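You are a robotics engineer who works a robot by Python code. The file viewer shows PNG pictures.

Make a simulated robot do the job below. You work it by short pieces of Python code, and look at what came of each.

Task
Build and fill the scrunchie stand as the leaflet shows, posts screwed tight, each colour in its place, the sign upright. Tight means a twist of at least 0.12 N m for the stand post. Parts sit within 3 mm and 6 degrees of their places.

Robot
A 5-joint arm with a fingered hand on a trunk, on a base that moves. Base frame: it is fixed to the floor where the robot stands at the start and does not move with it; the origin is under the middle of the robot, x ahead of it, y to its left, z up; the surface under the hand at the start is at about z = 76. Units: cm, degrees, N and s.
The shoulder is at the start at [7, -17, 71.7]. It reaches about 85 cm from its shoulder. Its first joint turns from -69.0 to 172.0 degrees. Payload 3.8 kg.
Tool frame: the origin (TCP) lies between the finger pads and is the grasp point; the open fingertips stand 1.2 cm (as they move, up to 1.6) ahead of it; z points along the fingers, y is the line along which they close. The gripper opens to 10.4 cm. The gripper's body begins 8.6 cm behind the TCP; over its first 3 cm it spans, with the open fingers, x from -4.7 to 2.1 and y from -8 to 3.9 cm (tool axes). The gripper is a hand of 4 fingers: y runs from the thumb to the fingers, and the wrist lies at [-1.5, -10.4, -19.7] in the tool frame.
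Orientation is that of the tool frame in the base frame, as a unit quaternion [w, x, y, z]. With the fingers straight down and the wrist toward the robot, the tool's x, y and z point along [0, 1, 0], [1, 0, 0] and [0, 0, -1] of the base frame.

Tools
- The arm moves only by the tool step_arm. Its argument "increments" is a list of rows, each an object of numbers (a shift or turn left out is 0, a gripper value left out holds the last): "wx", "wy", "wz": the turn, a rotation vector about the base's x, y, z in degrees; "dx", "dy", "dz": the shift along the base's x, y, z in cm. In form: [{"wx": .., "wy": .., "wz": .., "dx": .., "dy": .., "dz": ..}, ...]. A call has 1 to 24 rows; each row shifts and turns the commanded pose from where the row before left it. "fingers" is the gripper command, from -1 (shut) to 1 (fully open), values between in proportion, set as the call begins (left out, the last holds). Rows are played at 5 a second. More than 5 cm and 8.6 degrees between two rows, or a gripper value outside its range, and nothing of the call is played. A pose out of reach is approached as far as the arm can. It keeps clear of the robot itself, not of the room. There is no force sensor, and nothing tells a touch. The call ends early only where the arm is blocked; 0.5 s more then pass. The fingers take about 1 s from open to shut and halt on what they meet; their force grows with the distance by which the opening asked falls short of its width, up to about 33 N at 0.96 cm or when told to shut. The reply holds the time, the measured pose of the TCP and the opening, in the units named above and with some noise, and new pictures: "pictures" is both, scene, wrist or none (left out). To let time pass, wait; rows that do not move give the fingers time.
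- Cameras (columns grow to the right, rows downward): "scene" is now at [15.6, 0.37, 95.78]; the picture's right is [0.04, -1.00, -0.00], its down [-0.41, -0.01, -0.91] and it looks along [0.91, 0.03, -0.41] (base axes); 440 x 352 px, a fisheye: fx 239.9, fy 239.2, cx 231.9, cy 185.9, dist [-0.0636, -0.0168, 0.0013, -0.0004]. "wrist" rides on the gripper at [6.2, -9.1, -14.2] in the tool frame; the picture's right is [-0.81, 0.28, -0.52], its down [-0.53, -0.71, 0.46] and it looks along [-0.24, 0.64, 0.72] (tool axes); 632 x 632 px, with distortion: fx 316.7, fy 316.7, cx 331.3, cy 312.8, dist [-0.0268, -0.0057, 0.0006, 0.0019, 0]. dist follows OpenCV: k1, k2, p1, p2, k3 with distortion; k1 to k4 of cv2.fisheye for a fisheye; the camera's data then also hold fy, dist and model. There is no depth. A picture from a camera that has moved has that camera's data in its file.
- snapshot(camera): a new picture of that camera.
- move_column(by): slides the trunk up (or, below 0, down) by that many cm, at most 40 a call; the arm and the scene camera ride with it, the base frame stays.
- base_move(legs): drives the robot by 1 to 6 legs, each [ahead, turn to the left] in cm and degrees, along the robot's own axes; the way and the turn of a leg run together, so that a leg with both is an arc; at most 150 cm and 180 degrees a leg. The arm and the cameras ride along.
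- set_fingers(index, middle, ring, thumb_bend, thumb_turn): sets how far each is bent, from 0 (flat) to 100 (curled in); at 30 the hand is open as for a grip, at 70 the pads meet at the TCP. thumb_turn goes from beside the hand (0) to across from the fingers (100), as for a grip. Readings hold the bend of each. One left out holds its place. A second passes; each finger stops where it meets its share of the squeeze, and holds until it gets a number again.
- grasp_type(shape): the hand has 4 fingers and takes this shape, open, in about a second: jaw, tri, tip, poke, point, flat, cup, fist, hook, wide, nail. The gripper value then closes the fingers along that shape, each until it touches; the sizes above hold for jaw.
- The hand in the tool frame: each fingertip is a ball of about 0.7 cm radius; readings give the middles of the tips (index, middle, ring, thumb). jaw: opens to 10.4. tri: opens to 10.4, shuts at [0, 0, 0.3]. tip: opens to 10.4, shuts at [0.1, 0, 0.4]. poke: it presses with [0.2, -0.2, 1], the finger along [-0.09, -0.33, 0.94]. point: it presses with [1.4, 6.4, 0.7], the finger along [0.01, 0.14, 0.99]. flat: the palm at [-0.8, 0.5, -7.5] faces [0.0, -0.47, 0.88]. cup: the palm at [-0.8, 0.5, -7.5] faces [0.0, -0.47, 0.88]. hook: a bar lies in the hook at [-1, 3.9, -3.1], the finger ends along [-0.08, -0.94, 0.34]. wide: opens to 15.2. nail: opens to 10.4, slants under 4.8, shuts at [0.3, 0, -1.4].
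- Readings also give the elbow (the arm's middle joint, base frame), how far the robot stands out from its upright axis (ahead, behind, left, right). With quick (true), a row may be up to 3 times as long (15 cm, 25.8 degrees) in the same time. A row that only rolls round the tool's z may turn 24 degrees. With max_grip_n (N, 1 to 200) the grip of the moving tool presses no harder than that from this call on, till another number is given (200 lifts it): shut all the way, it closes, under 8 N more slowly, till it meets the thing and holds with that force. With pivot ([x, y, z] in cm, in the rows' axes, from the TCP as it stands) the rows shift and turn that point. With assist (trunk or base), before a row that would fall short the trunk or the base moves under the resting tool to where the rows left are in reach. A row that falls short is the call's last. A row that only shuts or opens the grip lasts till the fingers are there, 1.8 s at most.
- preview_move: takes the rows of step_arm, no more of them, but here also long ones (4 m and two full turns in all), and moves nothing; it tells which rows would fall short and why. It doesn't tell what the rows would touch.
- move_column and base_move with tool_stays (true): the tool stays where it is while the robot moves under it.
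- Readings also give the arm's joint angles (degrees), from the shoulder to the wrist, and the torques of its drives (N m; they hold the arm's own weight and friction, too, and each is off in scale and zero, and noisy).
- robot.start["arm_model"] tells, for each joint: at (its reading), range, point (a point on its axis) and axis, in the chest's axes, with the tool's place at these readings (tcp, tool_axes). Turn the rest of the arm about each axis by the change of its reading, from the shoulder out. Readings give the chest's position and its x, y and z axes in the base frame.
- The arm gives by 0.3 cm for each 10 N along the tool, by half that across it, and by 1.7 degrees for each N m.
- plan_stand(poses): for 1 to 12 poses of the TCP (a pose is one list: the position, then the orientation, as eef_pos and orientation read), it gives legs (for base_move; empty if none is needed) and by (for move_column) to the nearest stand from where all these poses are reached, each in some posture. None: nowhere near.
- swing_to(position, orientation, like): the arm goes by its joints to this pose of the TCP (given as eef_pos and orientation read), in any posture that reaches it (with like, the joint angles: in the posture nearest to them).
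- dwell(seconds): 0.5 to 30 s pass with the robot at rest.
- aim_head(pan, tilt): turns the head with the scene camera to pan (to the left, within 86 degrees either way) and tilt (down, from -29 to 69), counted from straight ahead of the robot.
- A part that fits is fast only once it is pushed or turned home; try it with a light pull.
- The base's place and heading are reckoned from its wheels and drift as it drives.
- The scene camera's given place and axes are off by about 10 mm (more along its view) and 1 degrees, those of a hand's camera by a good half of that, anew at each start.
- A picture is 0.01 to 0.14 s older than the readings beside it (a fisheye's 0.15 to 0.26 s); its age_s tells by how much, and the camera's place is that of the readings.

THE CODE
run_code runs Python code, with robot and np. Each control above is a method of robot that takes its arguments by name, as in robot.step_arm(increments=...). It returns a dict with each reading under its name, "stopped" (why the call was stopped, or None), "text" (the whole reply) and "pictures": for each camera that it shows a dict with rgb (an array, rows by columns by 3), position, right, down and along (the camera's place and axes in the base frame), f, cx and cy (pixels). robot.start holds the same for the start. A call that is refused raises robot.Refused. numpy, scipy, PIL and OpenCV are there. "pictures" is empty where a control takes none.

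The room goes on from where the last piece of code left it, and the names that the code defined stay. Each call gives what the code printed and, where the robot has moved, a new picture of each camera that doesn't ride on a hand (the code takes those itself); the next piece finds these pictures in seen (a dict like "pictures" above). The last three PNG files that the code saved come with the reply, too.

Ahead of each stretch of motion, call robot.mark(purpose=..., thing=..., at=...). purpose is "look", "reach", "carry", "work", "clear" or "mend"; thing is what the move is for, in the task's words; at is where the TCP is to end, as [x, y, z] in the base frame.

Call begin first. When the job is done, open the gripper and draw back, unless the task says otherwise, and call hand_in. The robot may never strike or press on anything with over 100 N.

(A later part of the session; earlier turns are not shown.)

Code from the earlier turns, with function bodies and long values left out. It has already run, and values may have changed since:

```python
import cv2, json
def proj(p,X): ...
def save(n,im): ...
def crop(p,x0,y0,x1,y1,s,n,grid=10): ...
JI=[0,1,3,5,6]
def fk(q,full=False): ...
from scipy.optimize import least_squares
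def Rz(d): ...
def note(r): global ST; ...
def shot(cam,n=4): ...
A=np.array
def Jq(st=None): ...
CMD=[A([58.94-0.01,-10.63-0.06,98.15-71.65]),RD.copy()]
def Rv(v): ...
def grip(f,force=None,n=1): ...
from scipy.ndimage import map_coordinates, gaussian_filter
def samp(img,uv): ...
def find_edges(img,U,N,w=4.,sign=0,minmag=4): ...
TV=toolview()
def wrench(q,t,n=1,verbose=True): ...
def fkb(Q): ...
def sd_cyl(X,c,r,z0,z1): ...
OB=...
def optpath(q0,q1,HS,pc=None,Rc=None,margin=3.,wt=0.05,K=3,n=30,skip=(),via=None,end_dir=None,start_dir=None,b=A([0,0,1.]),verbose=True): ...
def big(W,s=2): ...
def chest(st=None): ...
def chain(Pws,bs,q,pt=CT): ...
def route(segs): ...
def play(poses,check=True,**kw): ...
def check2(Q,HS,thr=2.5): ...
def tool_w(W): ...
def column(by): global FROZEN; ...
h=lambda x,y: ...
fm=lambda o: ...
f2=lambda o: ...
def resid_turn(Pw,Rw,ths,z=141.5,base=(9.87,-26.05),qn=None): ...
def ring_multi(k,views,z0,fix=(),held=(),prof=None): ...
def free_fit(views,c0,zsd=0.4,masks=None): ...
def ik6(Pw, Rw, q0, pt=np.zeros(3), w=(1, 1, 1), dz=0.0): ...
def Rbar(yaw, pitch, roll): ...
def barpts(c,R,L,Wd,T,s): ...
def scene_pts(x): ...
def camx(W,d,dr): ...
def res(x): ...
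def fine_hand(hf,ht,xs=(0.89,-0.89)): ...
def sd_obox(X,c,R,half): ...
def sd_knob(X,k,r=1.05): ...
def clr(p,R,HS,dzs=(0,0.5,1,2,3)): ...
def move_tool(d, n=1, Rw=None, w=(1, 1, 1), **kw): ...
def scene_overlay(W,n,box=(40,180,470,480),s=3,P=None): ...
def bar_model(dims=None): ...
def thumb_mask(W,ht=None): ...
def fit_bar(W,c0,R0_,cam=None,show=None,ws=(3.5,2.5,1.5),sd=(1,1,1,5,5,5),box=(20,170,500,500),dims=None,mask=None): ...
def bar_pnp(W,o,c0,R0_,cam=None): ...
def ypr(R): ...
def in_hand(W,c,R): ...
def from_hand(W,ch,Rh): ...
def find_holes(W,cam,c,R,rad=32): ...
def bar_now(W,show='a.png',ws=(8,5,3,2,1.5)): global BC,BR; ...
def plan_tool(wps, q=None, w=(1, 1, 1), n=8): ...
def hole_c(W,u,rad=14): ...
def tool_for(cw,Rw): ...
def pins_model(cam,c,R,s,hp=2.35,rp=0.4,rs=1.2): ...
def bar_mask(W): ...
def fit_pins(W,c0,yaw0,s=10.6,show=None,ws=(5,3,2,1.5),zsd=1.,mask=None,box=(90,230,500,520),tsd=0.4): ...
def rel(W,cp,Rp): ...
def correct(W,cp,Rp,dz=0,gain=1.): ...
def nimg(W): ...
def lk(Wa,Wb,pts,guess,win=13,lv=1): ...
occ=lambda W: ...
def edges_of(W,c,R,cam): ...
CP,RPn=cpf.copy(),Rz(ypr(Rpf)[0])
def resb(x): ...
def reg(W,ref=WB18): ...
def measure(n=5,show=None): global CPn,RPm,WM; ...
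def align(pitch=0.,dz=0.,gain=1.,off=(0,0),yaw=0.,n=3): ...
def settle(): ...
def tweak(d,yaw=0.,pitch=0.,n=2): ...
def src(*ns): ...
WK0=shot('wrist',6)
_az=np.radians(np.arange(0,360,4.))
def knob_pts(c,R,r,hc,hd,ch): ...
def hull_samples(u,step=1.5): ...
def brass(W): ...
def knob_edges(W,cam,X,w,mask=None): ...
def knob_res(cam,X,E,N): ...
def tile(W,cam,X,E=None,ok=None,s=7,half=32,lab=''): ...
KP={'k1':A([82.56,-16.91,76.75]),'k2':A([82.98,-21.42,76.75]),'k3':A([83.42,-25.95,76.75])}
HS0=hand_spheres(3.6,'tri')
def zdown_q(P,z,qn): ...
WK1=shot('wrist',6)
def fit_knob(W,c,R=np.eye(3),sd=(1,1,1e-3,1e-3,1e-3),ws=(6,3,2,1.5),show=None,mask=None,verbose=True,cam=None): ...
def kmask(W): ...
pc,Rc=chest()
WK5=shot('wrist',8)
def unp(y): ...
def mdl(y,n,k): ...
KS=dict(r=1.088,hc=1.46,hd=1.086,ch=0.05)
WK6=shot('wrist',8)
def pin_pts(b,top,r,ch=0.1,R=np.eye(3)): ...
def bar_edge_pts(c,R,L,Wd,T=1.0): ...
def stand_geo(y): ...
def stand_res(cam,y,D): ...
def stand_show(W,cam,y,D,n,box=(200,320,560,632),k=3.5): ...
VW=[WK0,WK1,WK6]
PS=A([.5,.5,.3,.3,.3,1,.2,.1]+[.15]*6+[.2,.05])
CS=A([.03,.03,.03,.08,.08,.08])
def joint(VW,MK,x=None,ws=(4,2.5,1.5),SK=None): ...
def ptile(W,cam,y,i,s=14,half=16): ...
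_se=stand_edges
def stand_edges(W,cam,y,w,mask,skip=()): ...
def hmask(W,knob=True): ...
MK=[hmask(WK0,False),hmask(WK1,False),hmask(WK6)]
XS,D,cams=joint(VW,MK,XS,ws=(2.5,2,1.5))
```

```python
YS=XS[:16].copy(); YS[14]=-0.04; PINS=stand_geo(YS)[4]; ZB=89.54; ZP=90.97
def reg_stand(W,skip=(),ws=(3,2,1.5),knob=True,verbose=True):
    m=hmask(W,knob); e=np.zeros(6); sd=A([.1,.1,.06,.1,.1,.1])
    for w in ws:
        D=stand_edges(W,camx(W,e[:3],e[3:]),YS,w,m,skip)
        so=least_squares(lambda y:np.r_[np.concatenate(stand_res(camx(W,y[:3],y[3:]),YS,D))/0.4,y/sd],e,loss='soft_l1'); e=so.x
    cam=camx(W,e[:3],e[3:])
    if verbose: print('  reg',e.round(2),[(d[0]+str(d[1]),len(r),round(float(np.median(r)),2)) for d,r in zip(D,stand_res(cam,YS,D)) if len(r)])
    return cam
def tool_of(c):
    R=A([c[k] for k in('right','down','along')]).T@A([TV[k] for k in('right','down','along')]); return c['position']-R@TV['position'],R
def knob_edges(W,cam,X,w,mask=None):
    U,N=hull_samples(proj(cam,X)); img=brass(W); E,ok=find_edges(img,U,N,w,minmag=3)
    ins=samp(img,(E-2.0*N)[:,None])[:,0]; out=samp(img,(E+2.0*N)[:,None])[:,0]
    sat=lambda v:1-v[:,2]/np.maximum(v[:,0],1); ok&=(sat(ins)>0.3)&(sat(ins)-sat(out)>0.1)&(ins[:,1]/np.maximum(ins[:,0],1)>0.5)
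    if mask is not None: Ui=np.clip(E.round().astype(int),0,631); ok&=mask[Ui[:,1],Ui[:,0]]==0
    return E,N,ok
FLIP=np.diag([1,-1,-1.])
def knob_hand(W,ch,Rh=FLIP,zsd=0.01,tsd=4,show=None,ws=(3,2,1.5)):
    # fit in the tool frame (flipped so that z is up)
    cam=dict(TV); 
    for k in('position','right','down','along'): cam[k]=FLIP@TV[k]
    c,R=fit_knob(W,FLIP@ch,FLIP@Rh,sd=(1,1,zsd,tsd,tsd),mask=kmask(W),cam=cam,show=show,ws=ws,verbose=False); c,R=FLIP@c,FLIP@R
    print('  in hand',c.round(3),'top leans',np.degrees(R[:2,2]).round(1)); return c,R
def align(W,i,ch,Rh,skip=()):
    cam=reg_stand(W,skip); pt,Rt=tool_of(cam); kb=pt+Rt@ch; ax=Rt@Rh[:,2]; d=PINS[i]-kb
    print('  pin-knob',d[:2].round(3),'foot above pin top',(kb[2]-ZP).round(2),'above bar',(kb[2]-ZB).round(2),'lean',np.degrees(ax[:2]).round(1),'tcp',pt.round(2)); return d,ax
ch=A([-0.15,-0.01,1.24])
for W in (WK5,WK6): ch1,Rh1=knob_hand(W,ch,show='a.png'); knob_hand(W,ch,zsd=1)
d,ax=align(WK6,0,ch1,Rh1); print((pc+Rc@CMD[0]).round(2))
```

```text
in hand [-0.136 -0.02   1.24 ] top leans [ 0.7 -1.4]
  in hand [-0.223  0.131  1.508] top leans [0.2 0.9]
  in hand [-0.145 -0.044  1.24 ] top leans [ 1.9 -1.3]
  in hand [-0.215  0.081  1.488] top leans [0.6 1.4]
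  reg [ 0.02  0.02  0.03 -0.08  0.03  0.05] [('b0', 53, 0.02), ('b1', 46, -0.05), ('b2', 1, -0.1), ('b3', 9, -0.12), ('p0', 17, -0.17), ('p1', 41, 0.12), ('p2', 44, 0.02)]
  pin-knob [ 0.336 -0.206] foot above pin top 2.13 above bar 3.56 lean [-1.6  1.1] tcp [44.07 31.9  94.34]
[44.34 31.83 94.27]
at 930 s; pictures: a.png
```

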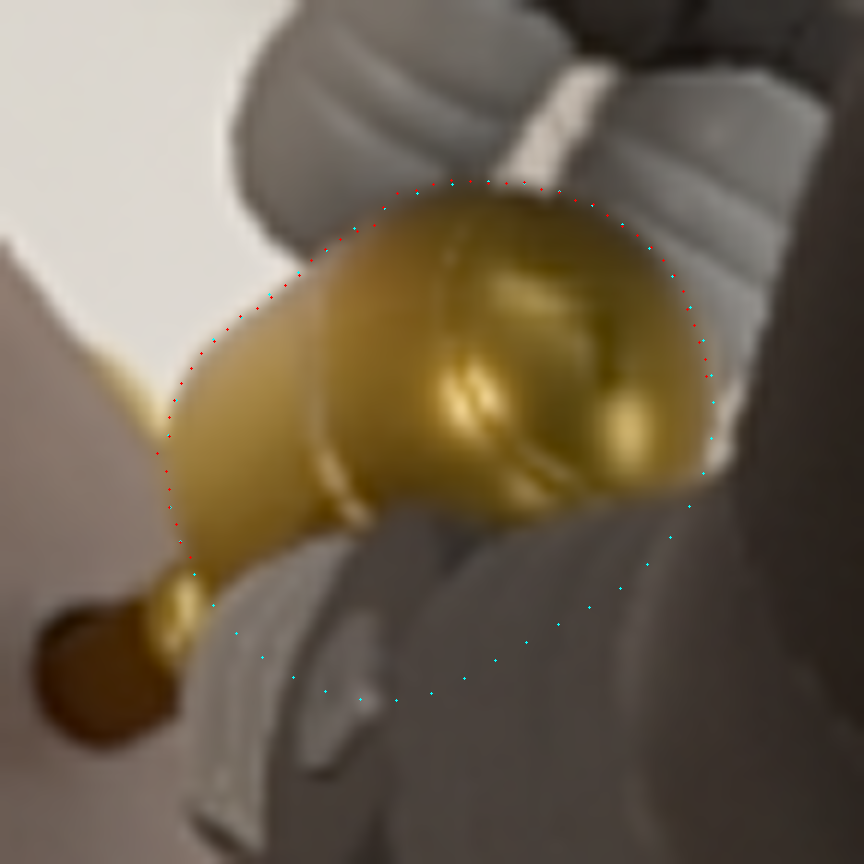

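```python
def move_knob(d,ch,n=3,db=None,**kw):
    # shift the held knob's foot by d (world); db: wanted change of its lean (deg, world x,y); yaw is free
    pc,Rc=chest(); Rw=Rc@CMD[1]; P0=pc+Rc@(CMD[0]+CMD[1]@ch); q=ik6(pc+Rc@CMD[0],Rw,Jq())[0]; b0=Rw.T@A([0,0,-1.]); poses=[tuple(CMD)]
    b1=b0 if db is None else Rw.T@(A([0,0,-1.])+np.r_[np.radians(db),0]); b1=b1/np.linalg.norm(b1)
    for f in np.linspace(0,1,n+1)[1:]:
        g=f*f*(3-2*f) if n>2 else f; b=b0+(b1-b0)*g; q=chain([P0+A(d,float)*g],b/np.linalg.norm(b),q,ch)[0]; poses.append(fk(q))
    print('  q',q.round(0),'tool lean',np.degrees((Rc@poses[-1][1])[:2,2]).round(1)); return play(poses,**kw)
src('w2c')
move_knob([d[0],d[1],-1.7],ch1,n=4,db=-0.6*np.degrees(ax[:2])); settle()
WK7=shot('wrist',8); ch1,Rh1=knob_hand(WK7,ch1,Rh1,show='a.png'); d,ax=align(WK7,0,ch1,Rh1); print(ST['fingertips']); F0=wrench(Jq(),A(ST['joint torques'])[JI])[0][:3]; print(F0.round(1))
```

```text
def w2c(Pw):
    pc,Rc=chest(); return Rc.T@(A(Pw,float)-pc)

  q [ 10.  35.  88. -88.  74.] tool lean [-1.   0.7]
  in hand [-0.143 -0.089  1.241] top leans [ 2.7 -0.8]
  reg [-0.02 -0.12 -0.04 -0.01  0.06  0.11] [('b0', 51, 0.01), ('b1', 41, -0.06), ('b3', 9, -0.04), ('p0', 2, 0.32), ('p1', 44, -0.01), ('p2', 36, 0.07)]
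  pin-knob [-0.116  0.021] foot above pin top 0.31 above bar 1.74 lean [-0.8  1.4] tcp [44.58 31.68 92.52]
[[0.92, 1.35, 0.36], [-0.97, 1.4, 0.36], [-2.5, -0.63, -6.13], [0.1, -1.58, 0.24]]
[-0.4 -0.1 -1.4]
at 932 s; pictures: scene, a.png
```

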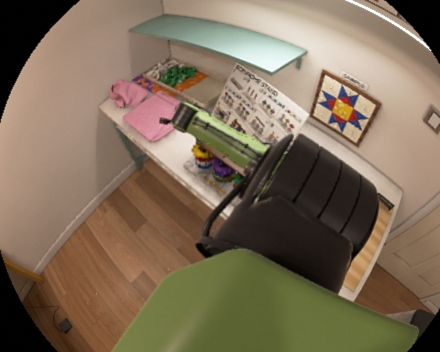

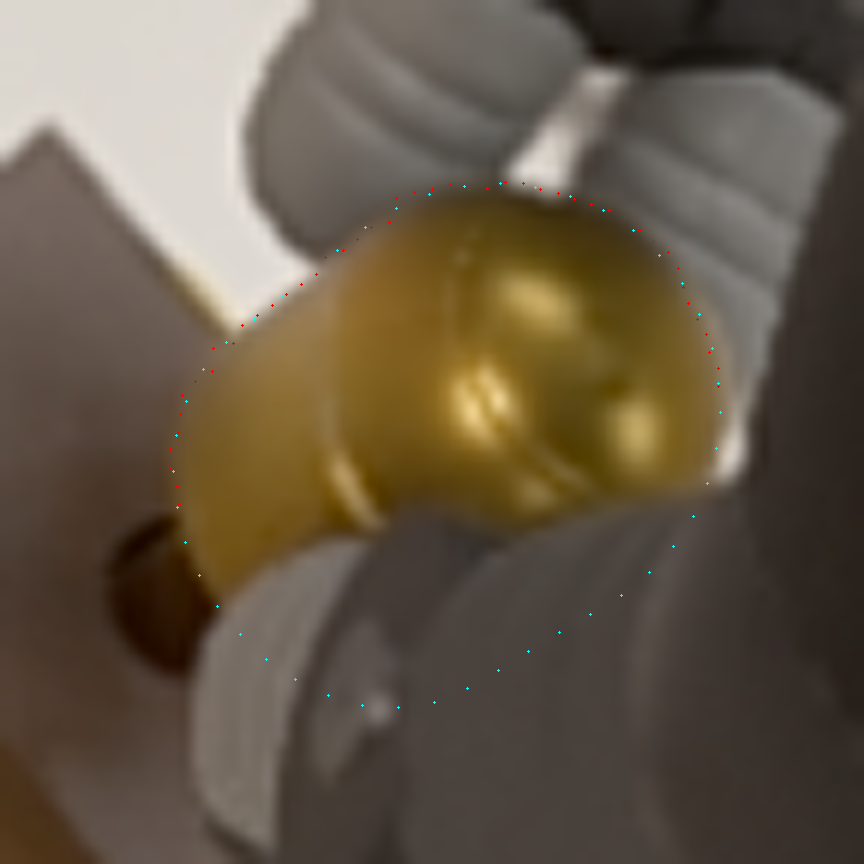

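```python
KH=A([-0.14,-0.035,1.24]); RH=Rh1
cam=reg_stand(WK7); save('b.png',np.hstack([ptile(WK7,cam,YS,i,s=10,half=22) for i in range(2)]))
d,ax=align(WK7,0,KH,RH)
def shrink(d,o=0.08):
    n=np.linalg.norm(d[:2]); return np.r_[d[:2]*max(0.35,(n-o)/max(n,1e-6)),0]
move_knob(shrink(d),KH,n=2); settle()
WK8=shot('wrist',8); knob_hand(WK8,KH,RH,show='a.png'); d,ax=align(WK8,0,KH,RH)
```

```text
reg [-0.02 -0.12 -0.04 -0.01  0.06  0.11] [('b0', 51, 0.01), ('b1', 41, -0.06), ('b3', 9, -0.04), ('p0', 2, 0.32), ('p1', 44, -0.01), ('p2', 36, 0.07)]
  reg [-0.02 -0.12 -0.04 -0.01  0.06  0.11] [('b0', 51, 0.01), ('b1', 41, -0.06), ('b3', 9, -0.04), ('p0', 2, 0.32), ('p1', 44, -0.01), ('p2', 36, 0.07)]
  pin-knob [-0.163 -0.007] foot above pin top 0.31 above bar 1.74 lean [-0.8  1.4] tcp [44.58 31.68 92.52]
  q [ 10.  35.  89. -88.  74.] tool lean [-1.   0.7]
  in hand [-0.157 -0.09   1.24 ] top leans [ 2.8 -1.4]
  reg [ 0.02 -0.07  0.   -0.07 -0.04 -0.07] [('b0', 52, -0.01), ('b1', 41, -0.01), ('b3', 9, 0.05), ('p0', 1, 0.36), ('p1', 44, -0.1), ('p2', 47, 0.04)]
  pin-knob [-0.052 -0.02 ] foot above pin top 0.28 above bar 1.71 lean [-0.7  1.5] tcp [44.47 31.69 92.49]
at 933 s; pictures: scene, b.png, a.png
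```

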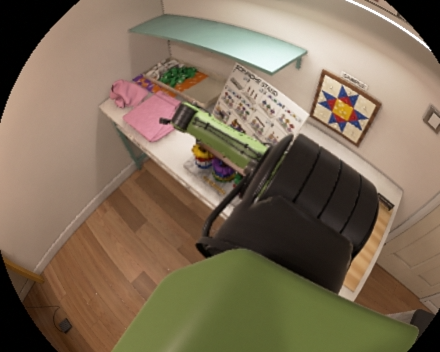

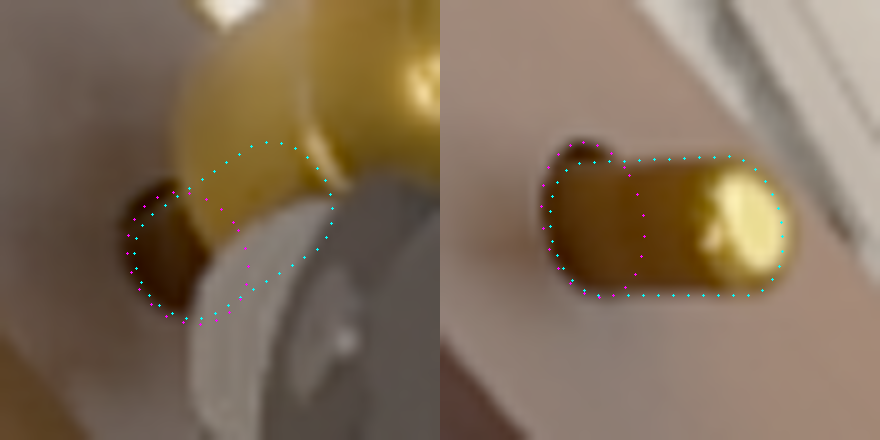

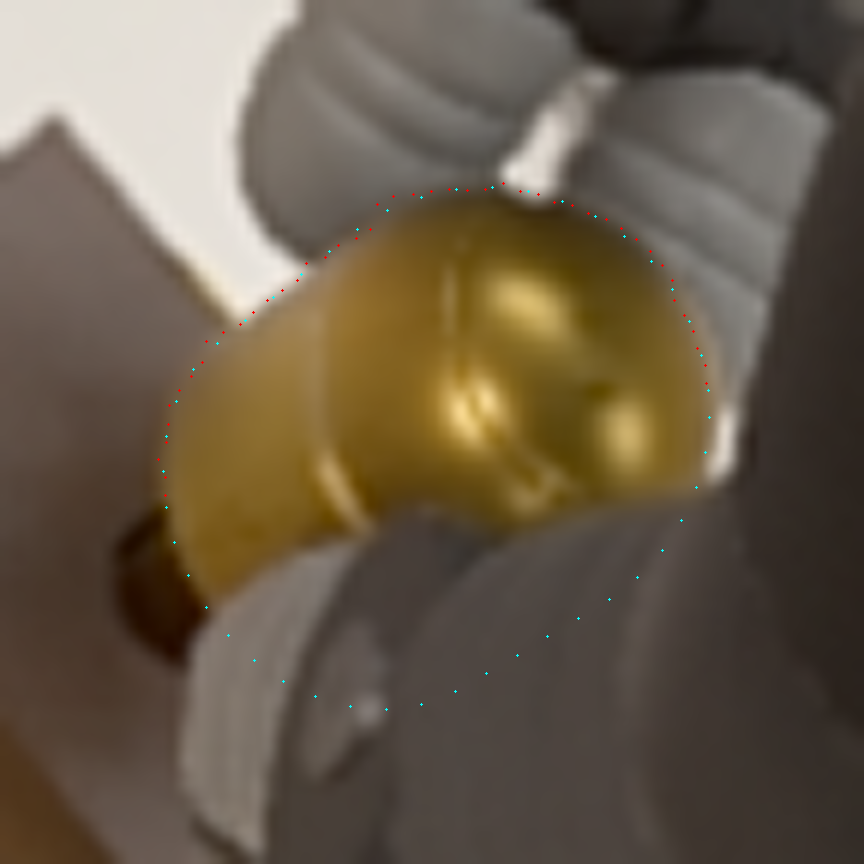

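```python
def frc(): return wrench(Jq(),A(ST['joint torques'])[JI])[0][:3].round(1)
print(frc())
robot.mark(purpose='work',thing='press the first brass knob onto the left pin',at=[44.45,31.68,90.7])
column(-0.75); pc,Rc=chest(); print(frc(),ST['eef_pos'],ST['fingertips'])
WK9=shot('wrist',8); knob_hand(WK9,KH,RH,show='a.png'); d,ax=align(WK9,0,KH,RH)
```

```text
[-0.  -0.8 -1.4]
[-0.3  1.8 -0.1] [44.48, 31.59, 91.68] [[0.87, 1.26, 0.42], [-0.99, 1.33, 0.36], [-2.52, -0.5, -6.38], [-0.01, -1.61, 0.26]]
  in hand [-0.111 -0.099  1.24 ] top leans [2.3 1. ]
  reg [-0.01 -0.05  0.02 -0.14  0.03  0.08] [('b0', 50, -0.03), ('b1', 39, -0.1), ('b3', 9, -0.03), ('p1', 45, 0.0), ('p2', 33, -0.09)]
  pin-knob [-0.033 -0.013] foot above pin top -0.5 above bar 0.93 lean [-0.7  1.5] tcp [44.45 31.68 91.71]
at 934 s; pictures: scene, a.png
```

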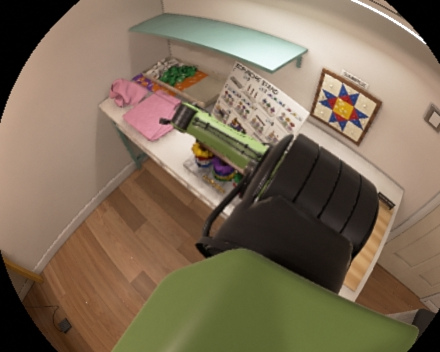

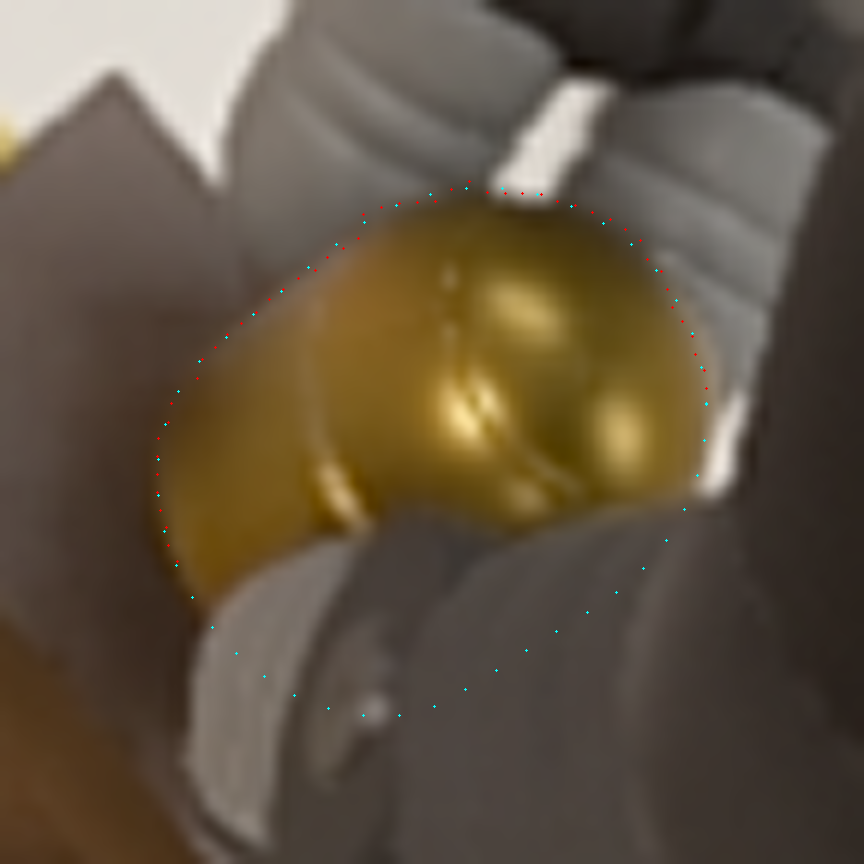

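```python
column(-1.15); pc,Rc=chest(); print(frc(),ST['eef_pos'],ST['fingertips'])
WK10=shot('wrist',8); c_,R_=knob_hand(WK10,KH,RH,show='a.png'); d,ax=align(WK10,0,KH,RH,skip=(0,))
def seat(W,i,skip,show=None,mask=None,verbose=True):
    cam=reg_stand(W,skip,verbose=False); m=kmask(W) if mask is None else mask
    c,R=fit_knob(W,PINS[i]+[0,0,0.05],sd=(.02,.02,1,.3,.3),mask=m,cam=cam,show=show,verbose=False); print('  knob foot above bar',(c[2]-ZB).round(2),'off axis',(c-PINS[i])[:2].round(2)); return c
seat(WK10,0,(0,),show='b.png')
```

```text
[-0.6  0.   3.1] [44.42, 31.81, 90.89] [[0.87, 1.26, 0.42], [-0.99, 1.33, 0.36], [-2.51, -0.65, -6.01], [0.05, -1.67, 0.34]]
  in hand [-0.196 -0.061  1.24 ] top leans [ 2.8 -0.7]
  reg [-0.05 -0.02  0.02 -0.16  0.04  0.05] [('b0', 45, -0.11), ('b1', 37, -0.09), ('b3', 9, 0.11), ('p1', 47, 0.07), ('p2', 20, -0.53)]
  pin-knob [-0.001 -0.043] foot above pin top -1.41 above bar 0.02 lean [-0.8  1.4] tcp [44.42 31.71 90.8 ]
  knob foot above bar 0.0 off axis [0. 0.]
at 935 s; pictures: scene, a.png, b.png
```

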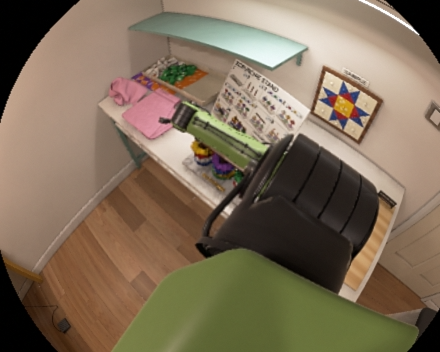

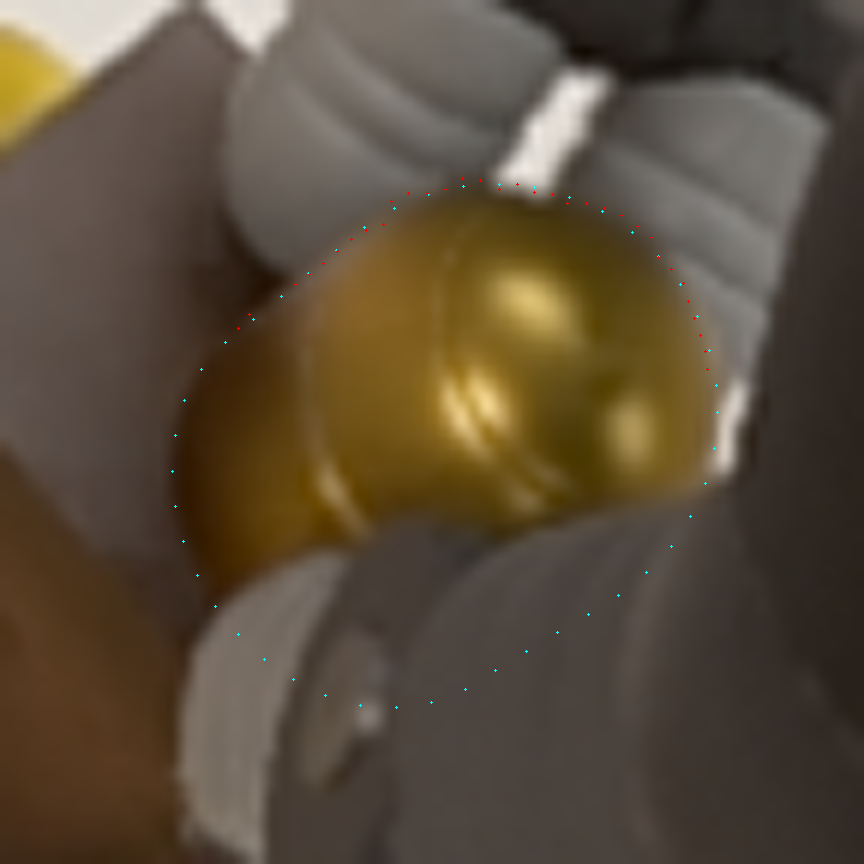

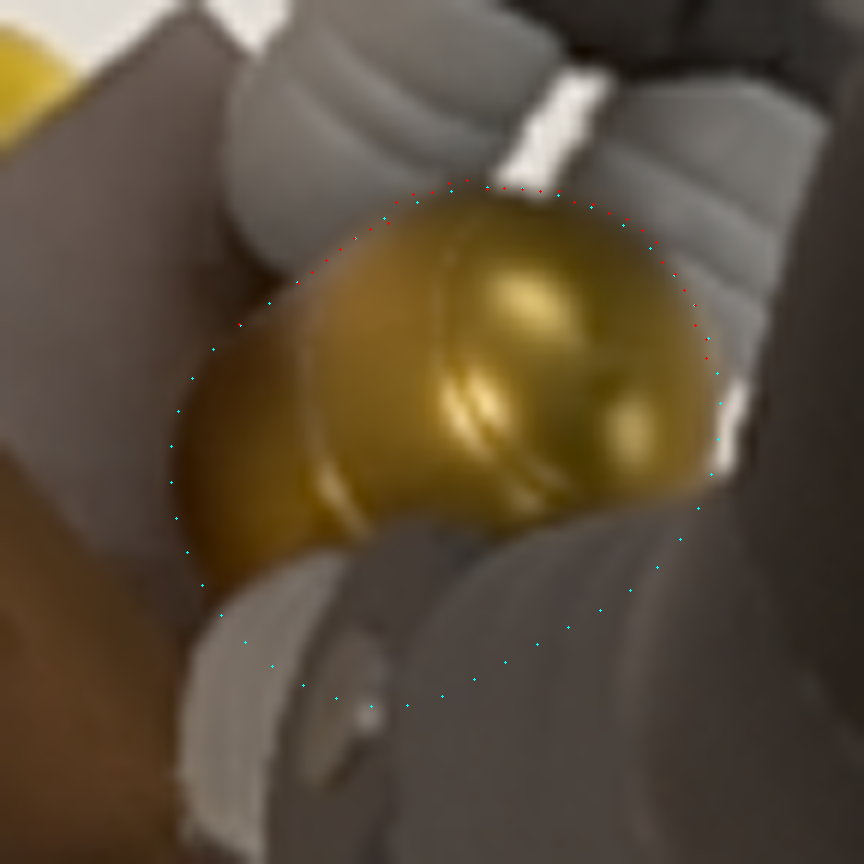

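```python
column(-0.3); print('press',frc(),ST['eef_pos'],ST['fingertips'])
WK11=shot('wrist',8); align(WK11,0,KH,RH,skip=(0,)); seat(WK11,0,(0,))
column(0.75); pc,Rc=chest(); print('pull',frc(),ST['eef_pos'],ST['fingertips'])
WK12=shot('wrist',8); align(WK12,0,KH,RH,skip=(0,)); seat(WK12,0,(0,),show='a.png')
```

```text
press [ 0.2 -0.1  7.9] [44.47, 31.85, 90.86] [[0.87, 1.26, 0.42], [-0.99, 1.33, 0.36], [-2.49, -0.69, -5.9], [0.0, -1.78, 0.36]]
  reg [ 0.04 -0.09 -0.02  0.02  0.04 -0.06] [('b0', 46, -0.07), ('b1', 36, -0.04), ('b3', 9, 0.03), ('p1', 48, 0.07), ('p2', 18, -0.32)]
  pin-knob [-0.07  -0.099] foot above pin top -1.43 above bar 0.0 lean [-0.8  1.1] tcp [44.49 31.76 90.78]
  knob foot above bar 0.04 off axis [-0.    0.02]
pull [-0.9  0.7 -2. ] [44.38, 31.69, 91.07] [[0.89, 1.27, 0.36], [-0.91, 1.32, 0.31], [-2.48, -0.67, -6.09], [0.06, -1.59, 0.3]]
  reg [ 0.07  0.19 -0.05 -0.23  0.15  0.12] [('b0', 47, -0.02), ('b1', 37, -0.1), ('b3', 9, 0.04), ('p1', 47, 0.03), ('p2', 29, -0.21)]
  pin-knob [0.002 0.014] foot above pin top -1.16 above bar 0.27 lean [-0.7  1.7] tcp [44.42 31.66 91.05]
  knob foot above bar 0.24 off axis [-0.    0.05]
at 937 s; pictures: scene, a.png
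```

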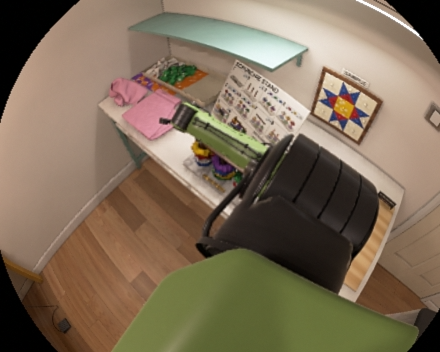

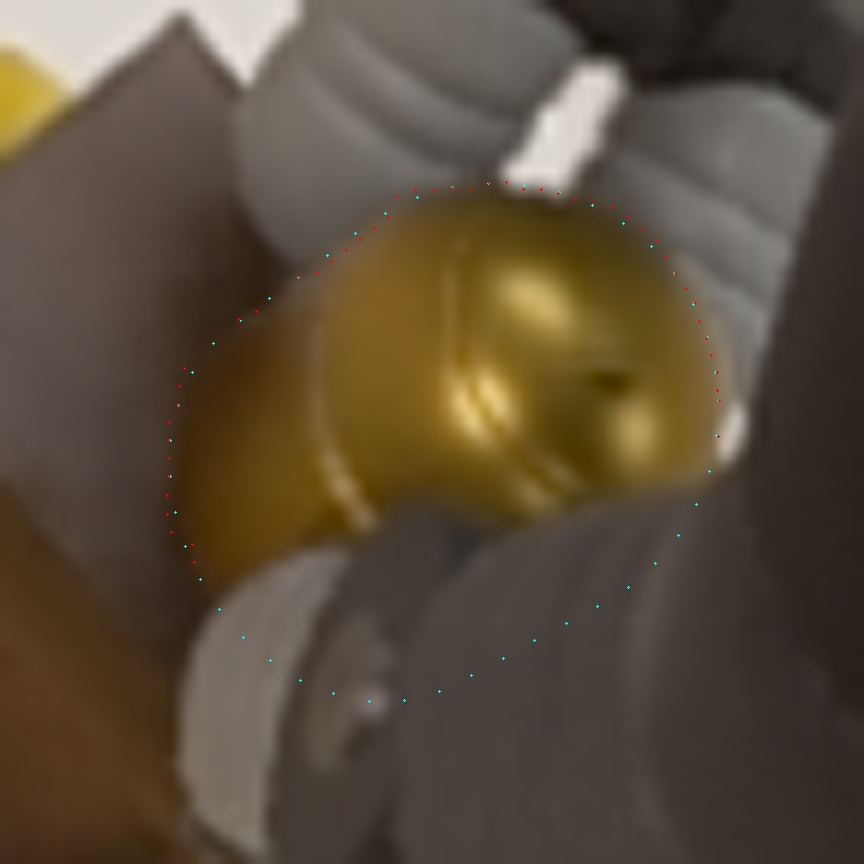

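```python
ZF=91.04-pc[2]   # free TCP height minus chest height
def probe(lab,i=0,skip=(0,),show=None):
    global pc,Rc
    pc,Rc=chest(); F=frc(); W=shot('wrist',8); cam=reg_stand(W,skip,verbose=False); pt,Rt=tool_of(cam)
    print(lab,'F',F,'tcp z',pt[2].round(2),'raw',tool_w(W)[0][2].round(2),'give',(pt[2]-ZF-pc[2]).round(2),end=''); seat(W,i,skip,show=show); return W
column(1.7); WK13=probe('clear'); align(WK13,0,KH,RH)
column(-1.8); WK14=probe('near home')
```

```text
clear F [-0.9 -0.1 -2.3] tcp z 92.68 raw 92.8 give -0.06  knob foot above bar -0.13 off axis [-0.  0.]
  reg [ 0.09  0.   -0.11  0.03  0.08 -0.03] [('b0', 53, 0.04), ('b1', 42, -0.03), ('b3', 9, 0.02), ('p0', 2, 0.01), ('p1', 43, 0.1), ('p2', 47, 0.07)]
  pin-knob [-0.047  0.015] foot above pin top 0.46 above bar 1.89 lean [-0.7  1.5] tcp [44.47 31.66 92.68]
near home F [-0.2  0.8  0.3] tcp z 90.97 raw 91.03 give 0.03  knob foot above bar 0.15 off axis [0.   0.04]
at 939 s; pictures: scene
```

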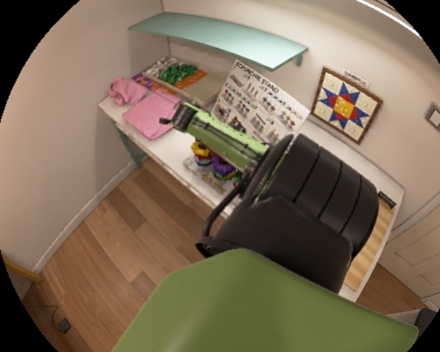

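```python
column(-1.15); WK15=probe('press',show='a.png'); print(ST['fingertips'])
```

```text
press F [ 0.9 -0.9 15.9] tcp z 90.76 raw 90.84 give 0.97  knob foot above bar 0.01 off axis [0.   0.02]
[[0.87, 1.13, 0.32], [-0.87, 1.24, 0.38], [-2.47, -0.65, -5.88], [0.01, -1.79, 0.41]]
at 939 s; pictures: scene, a.png
```

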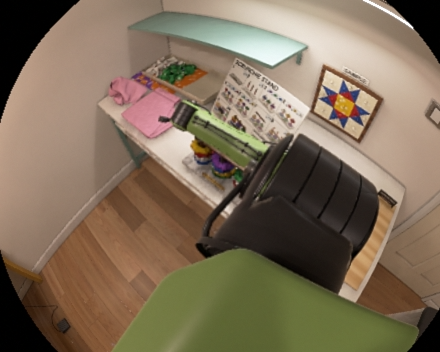

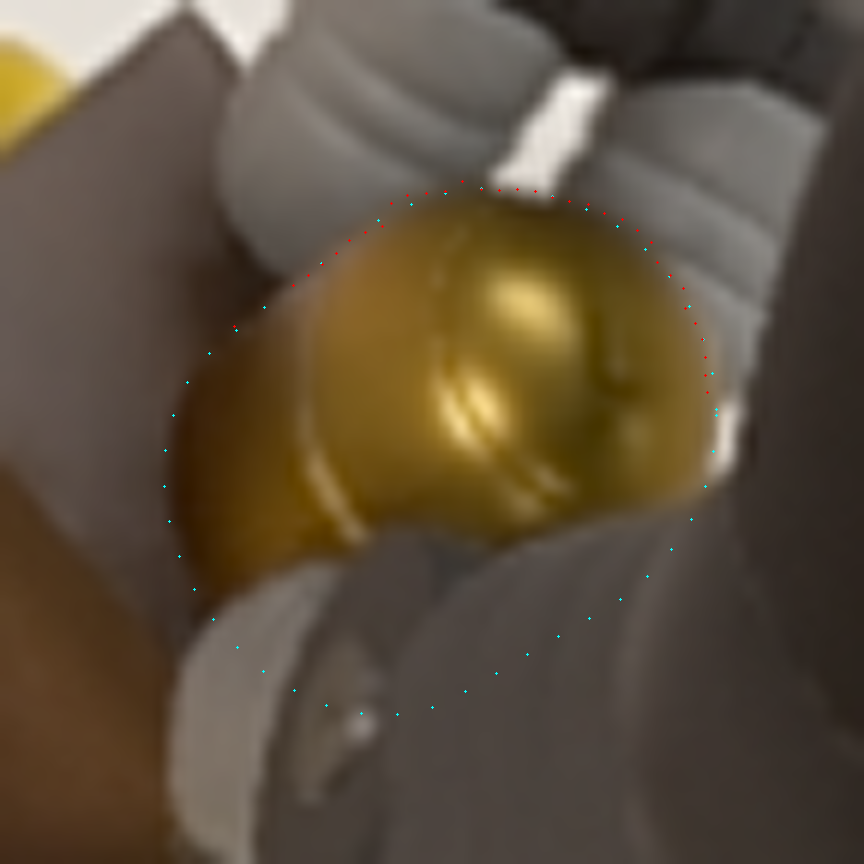

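```python
column(1.17); WK16=probe('pull',show='a.png'); print(ST['fingertips'])
```

```text
pull F [-1.1 -1.2 -1. ] tcp z 90.96 raw 91.06 give 0.0  knob foot above bar 0.1 off axis [-0. -0.]
[[0.93, 1.17, 0.33], [-0.94, 1.34, 0.45], [-2.56, -0.66, -5.89], [0.01, -1.79, 0.41]]
at 940 s; pictures: scene, a.png
```

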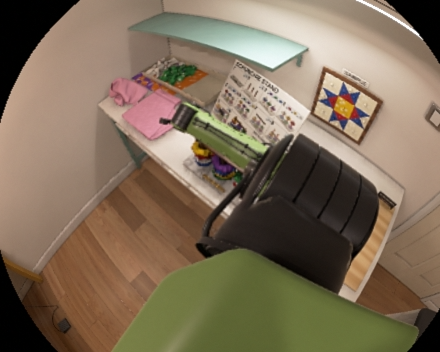

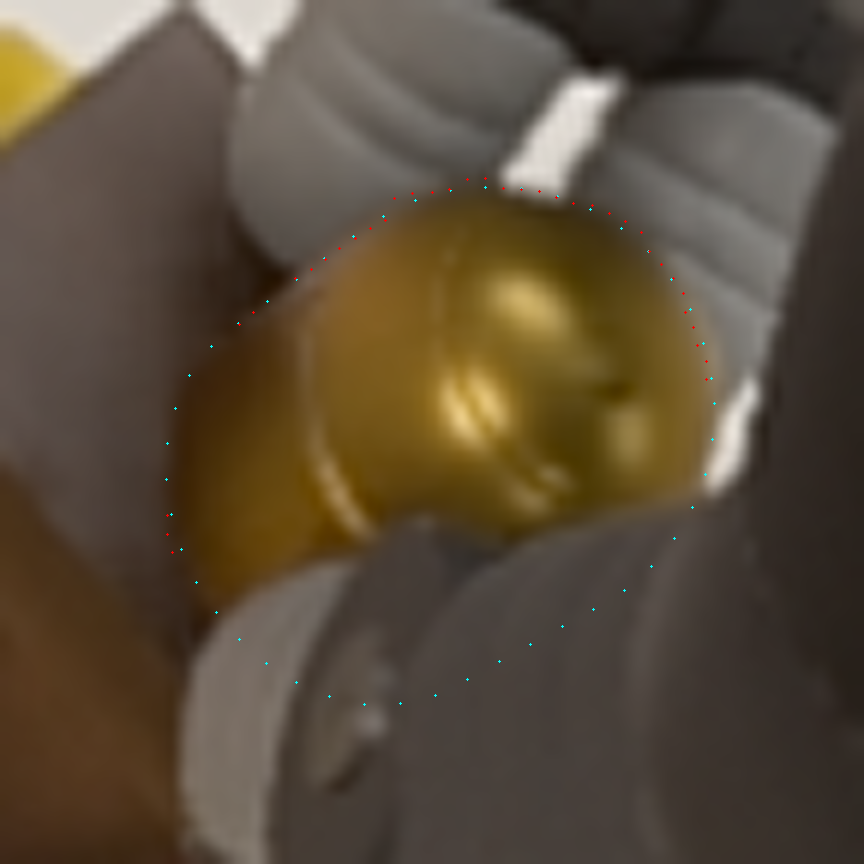

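```python
column(-0.28); print(frc())
robot.mark(purpose='clear',thing='first brass knob',at=[44.45,31.68,94.8])
grip(-0.36); WK17=shot('wrist',8); print(ST['finger_gap'])
column(4.0); pc,Rc=chest(); print(pc); WK18=shot('wrist',8); save('b.png',big(WK18))
cam=reg_stand(WK18,(0,),knob=False); m=cv2.erode(thumb_mask(WK18),np.ones((3,3),np.uint8))
fit_knob(WK18,PINS[0],sd=(1,1,.01,3,3),mask=m,cam=cam,show='a.png'); print(PINS[0].round(2))
OB['pinL']=lambda X:sd_cyl(X,PINS[0][:2],1.1,89.5,92.1)
a,qk=zdown_q(KP['k2']+[0,0,1.27],133.6,[-55,49,36,2,133]); print(a,qk)
q0=ik6(pc+Rc@CMD[0],Rc@CMD[1],Jq())[0]
Q=optpath(q0,qk,HS0,margin=3.,wt=0.02,start_dir=[0,-0.5,0.7],end_dir=[0.3,-0.3,-0.4]); check2(Q,HS0)
p,R,_=fkb(A(Q)); print((pc+p@Rc.T)[::9].round(1)); ps=route([(Q,4.0)]); print(len(ps))
```

```text
[-0.8 -0.9  1.4]
3.44
[  9.87 -26.1  139.69]
  reg [ 0.12  0.02 -0.04 -0.12  0.   -0.  ] [('b0', 53, 0.11), ('b1', 42, -0.02), ('b2', 2, -0.31), ('b3', 9, 0.03), ('p1', 40, 0.12), ('p2', 43, 0.03)]
  knob [44.41 31.52 89.53] tilt [-0.1  1. ] n 59 mad 0.13
[44.43 31.54 89.53]
7.6037614864297325 [-56.47923881  49.95837288  38.41340401   0.31186219 135.34046285]
gaps {'leaf': 5.8, 'table': 6.3, 'pL': 3.3, 'sign': 7.6, 'pM': 3.3, 'pR': 3.3, 'board': 5.9, 'kR': 4.2, 'kL': 6.7, 'kM': 6.3, 'rest': 6.0, 'nk2': 4.0, 'nk3': 4.9, 'bar': 2.9, 'pinL': 2.0, 'pinM': 3.1, 'pinR': 3.1} max tilt 17.0 len 69.0
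  gaps {'pinL': 2.0} zmax 96.3
[[ 44.6  31.6  94.8]
 [ 45.3  28.5  96.3]
 [ 47.3  23.4  95.8]
 [ 50.   17.3  94.4]
 [ 53.5  11.   92.5]
 [ 57.7   4.9  90.4]
 [ 62.6  -1.   88. ]
 [ 68.2  -6.6  85.8]
 [ 73.8 -12.1  84.4]
 [ 78.7 -16.9  84.1]
 [ 81.9 -20.3  84.3]
 [ 82.9 -21.4  84.2]]
22
at 943 s; pictures: scene, b.png, a.png
```

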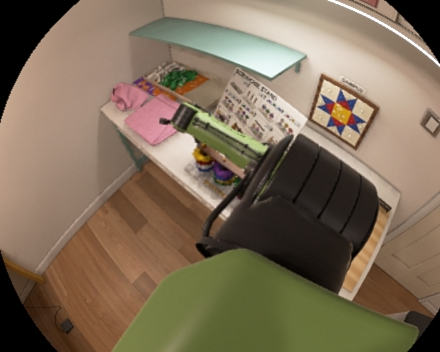

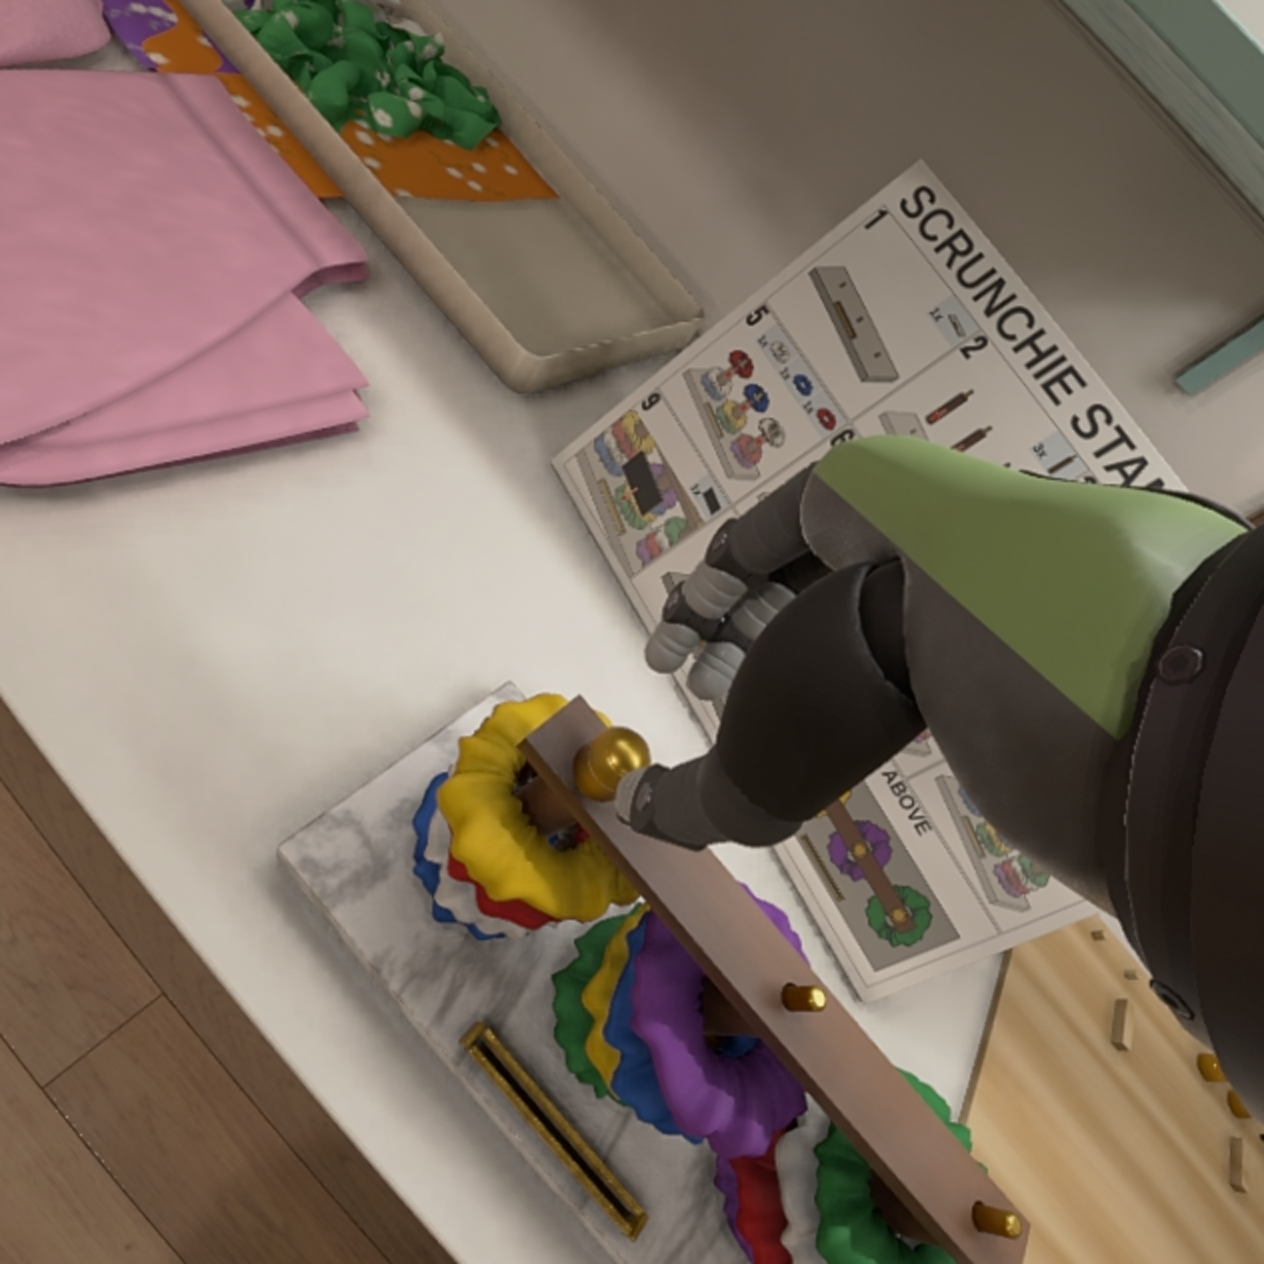

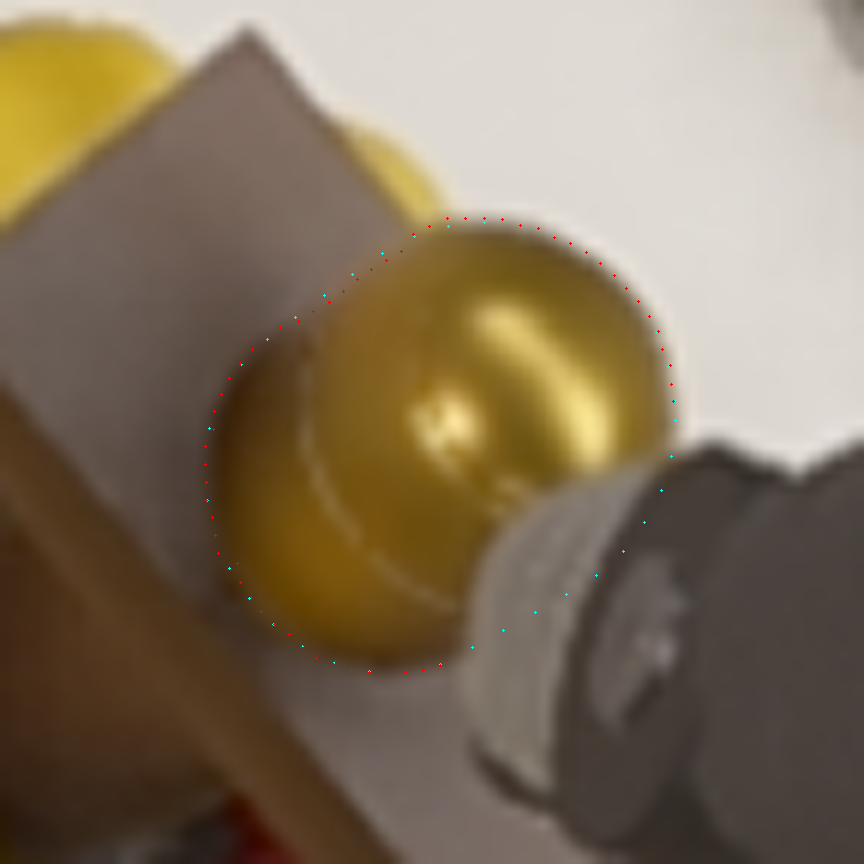

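```python
a,qk=zdown_q(KP['k2']+[0.13,0,1.27],133.6,[-55,49,36,2,133])
Q=optpath(q0,qk,HS0,margin=3.,wt=0.02,start_dir=[0,-0.5,0.7],end_dir=[0.3,-0.3,-0.4],verbose=False); assert check2(Q,HS0)>1.8
robot.mark(purpose='reach',thing='second brass knob',at=[82.95,-21.4,78.1])
play(route([(Q,4.0)])); settle(); print(ST['eef_pos'],ST['finger_gap'],Jq())
WK19=shot('wrist',8); save('b.png',big(WK19))
c1,_=fit_knob(WK19,KP['k2'],show='a.png',mask=cv2.erode(thumb_mask(WK19),np.ones((3,3),np.uint8))); pt,Rt=tool_w(WK19); print(pt.round(2),np.degrees(Rt[:,2]).round(1),(Rt.T@(c1-pt)).round(2),(c1-pt).round(2))
```

```text
gaps {'kR': 2.0, 'pinL': 2.0} zmax 94.8
rows 34
[82.77, -21.18, 83.93] 3.34 [-57.1  50.2  39.3   0.2 135.5]
  knob [ 82.85 -21.38  76.8 ] tilt [ 0. -0.] n 66 mad 0.3
[ 82.82 -21.28  83.91] [ -0.3   0.1 -57.3] [-0.12  0.04  7.11] [ 0.03 -0.1  -7.11]
at 952 s; pictures: scene, b.png, a.png
```

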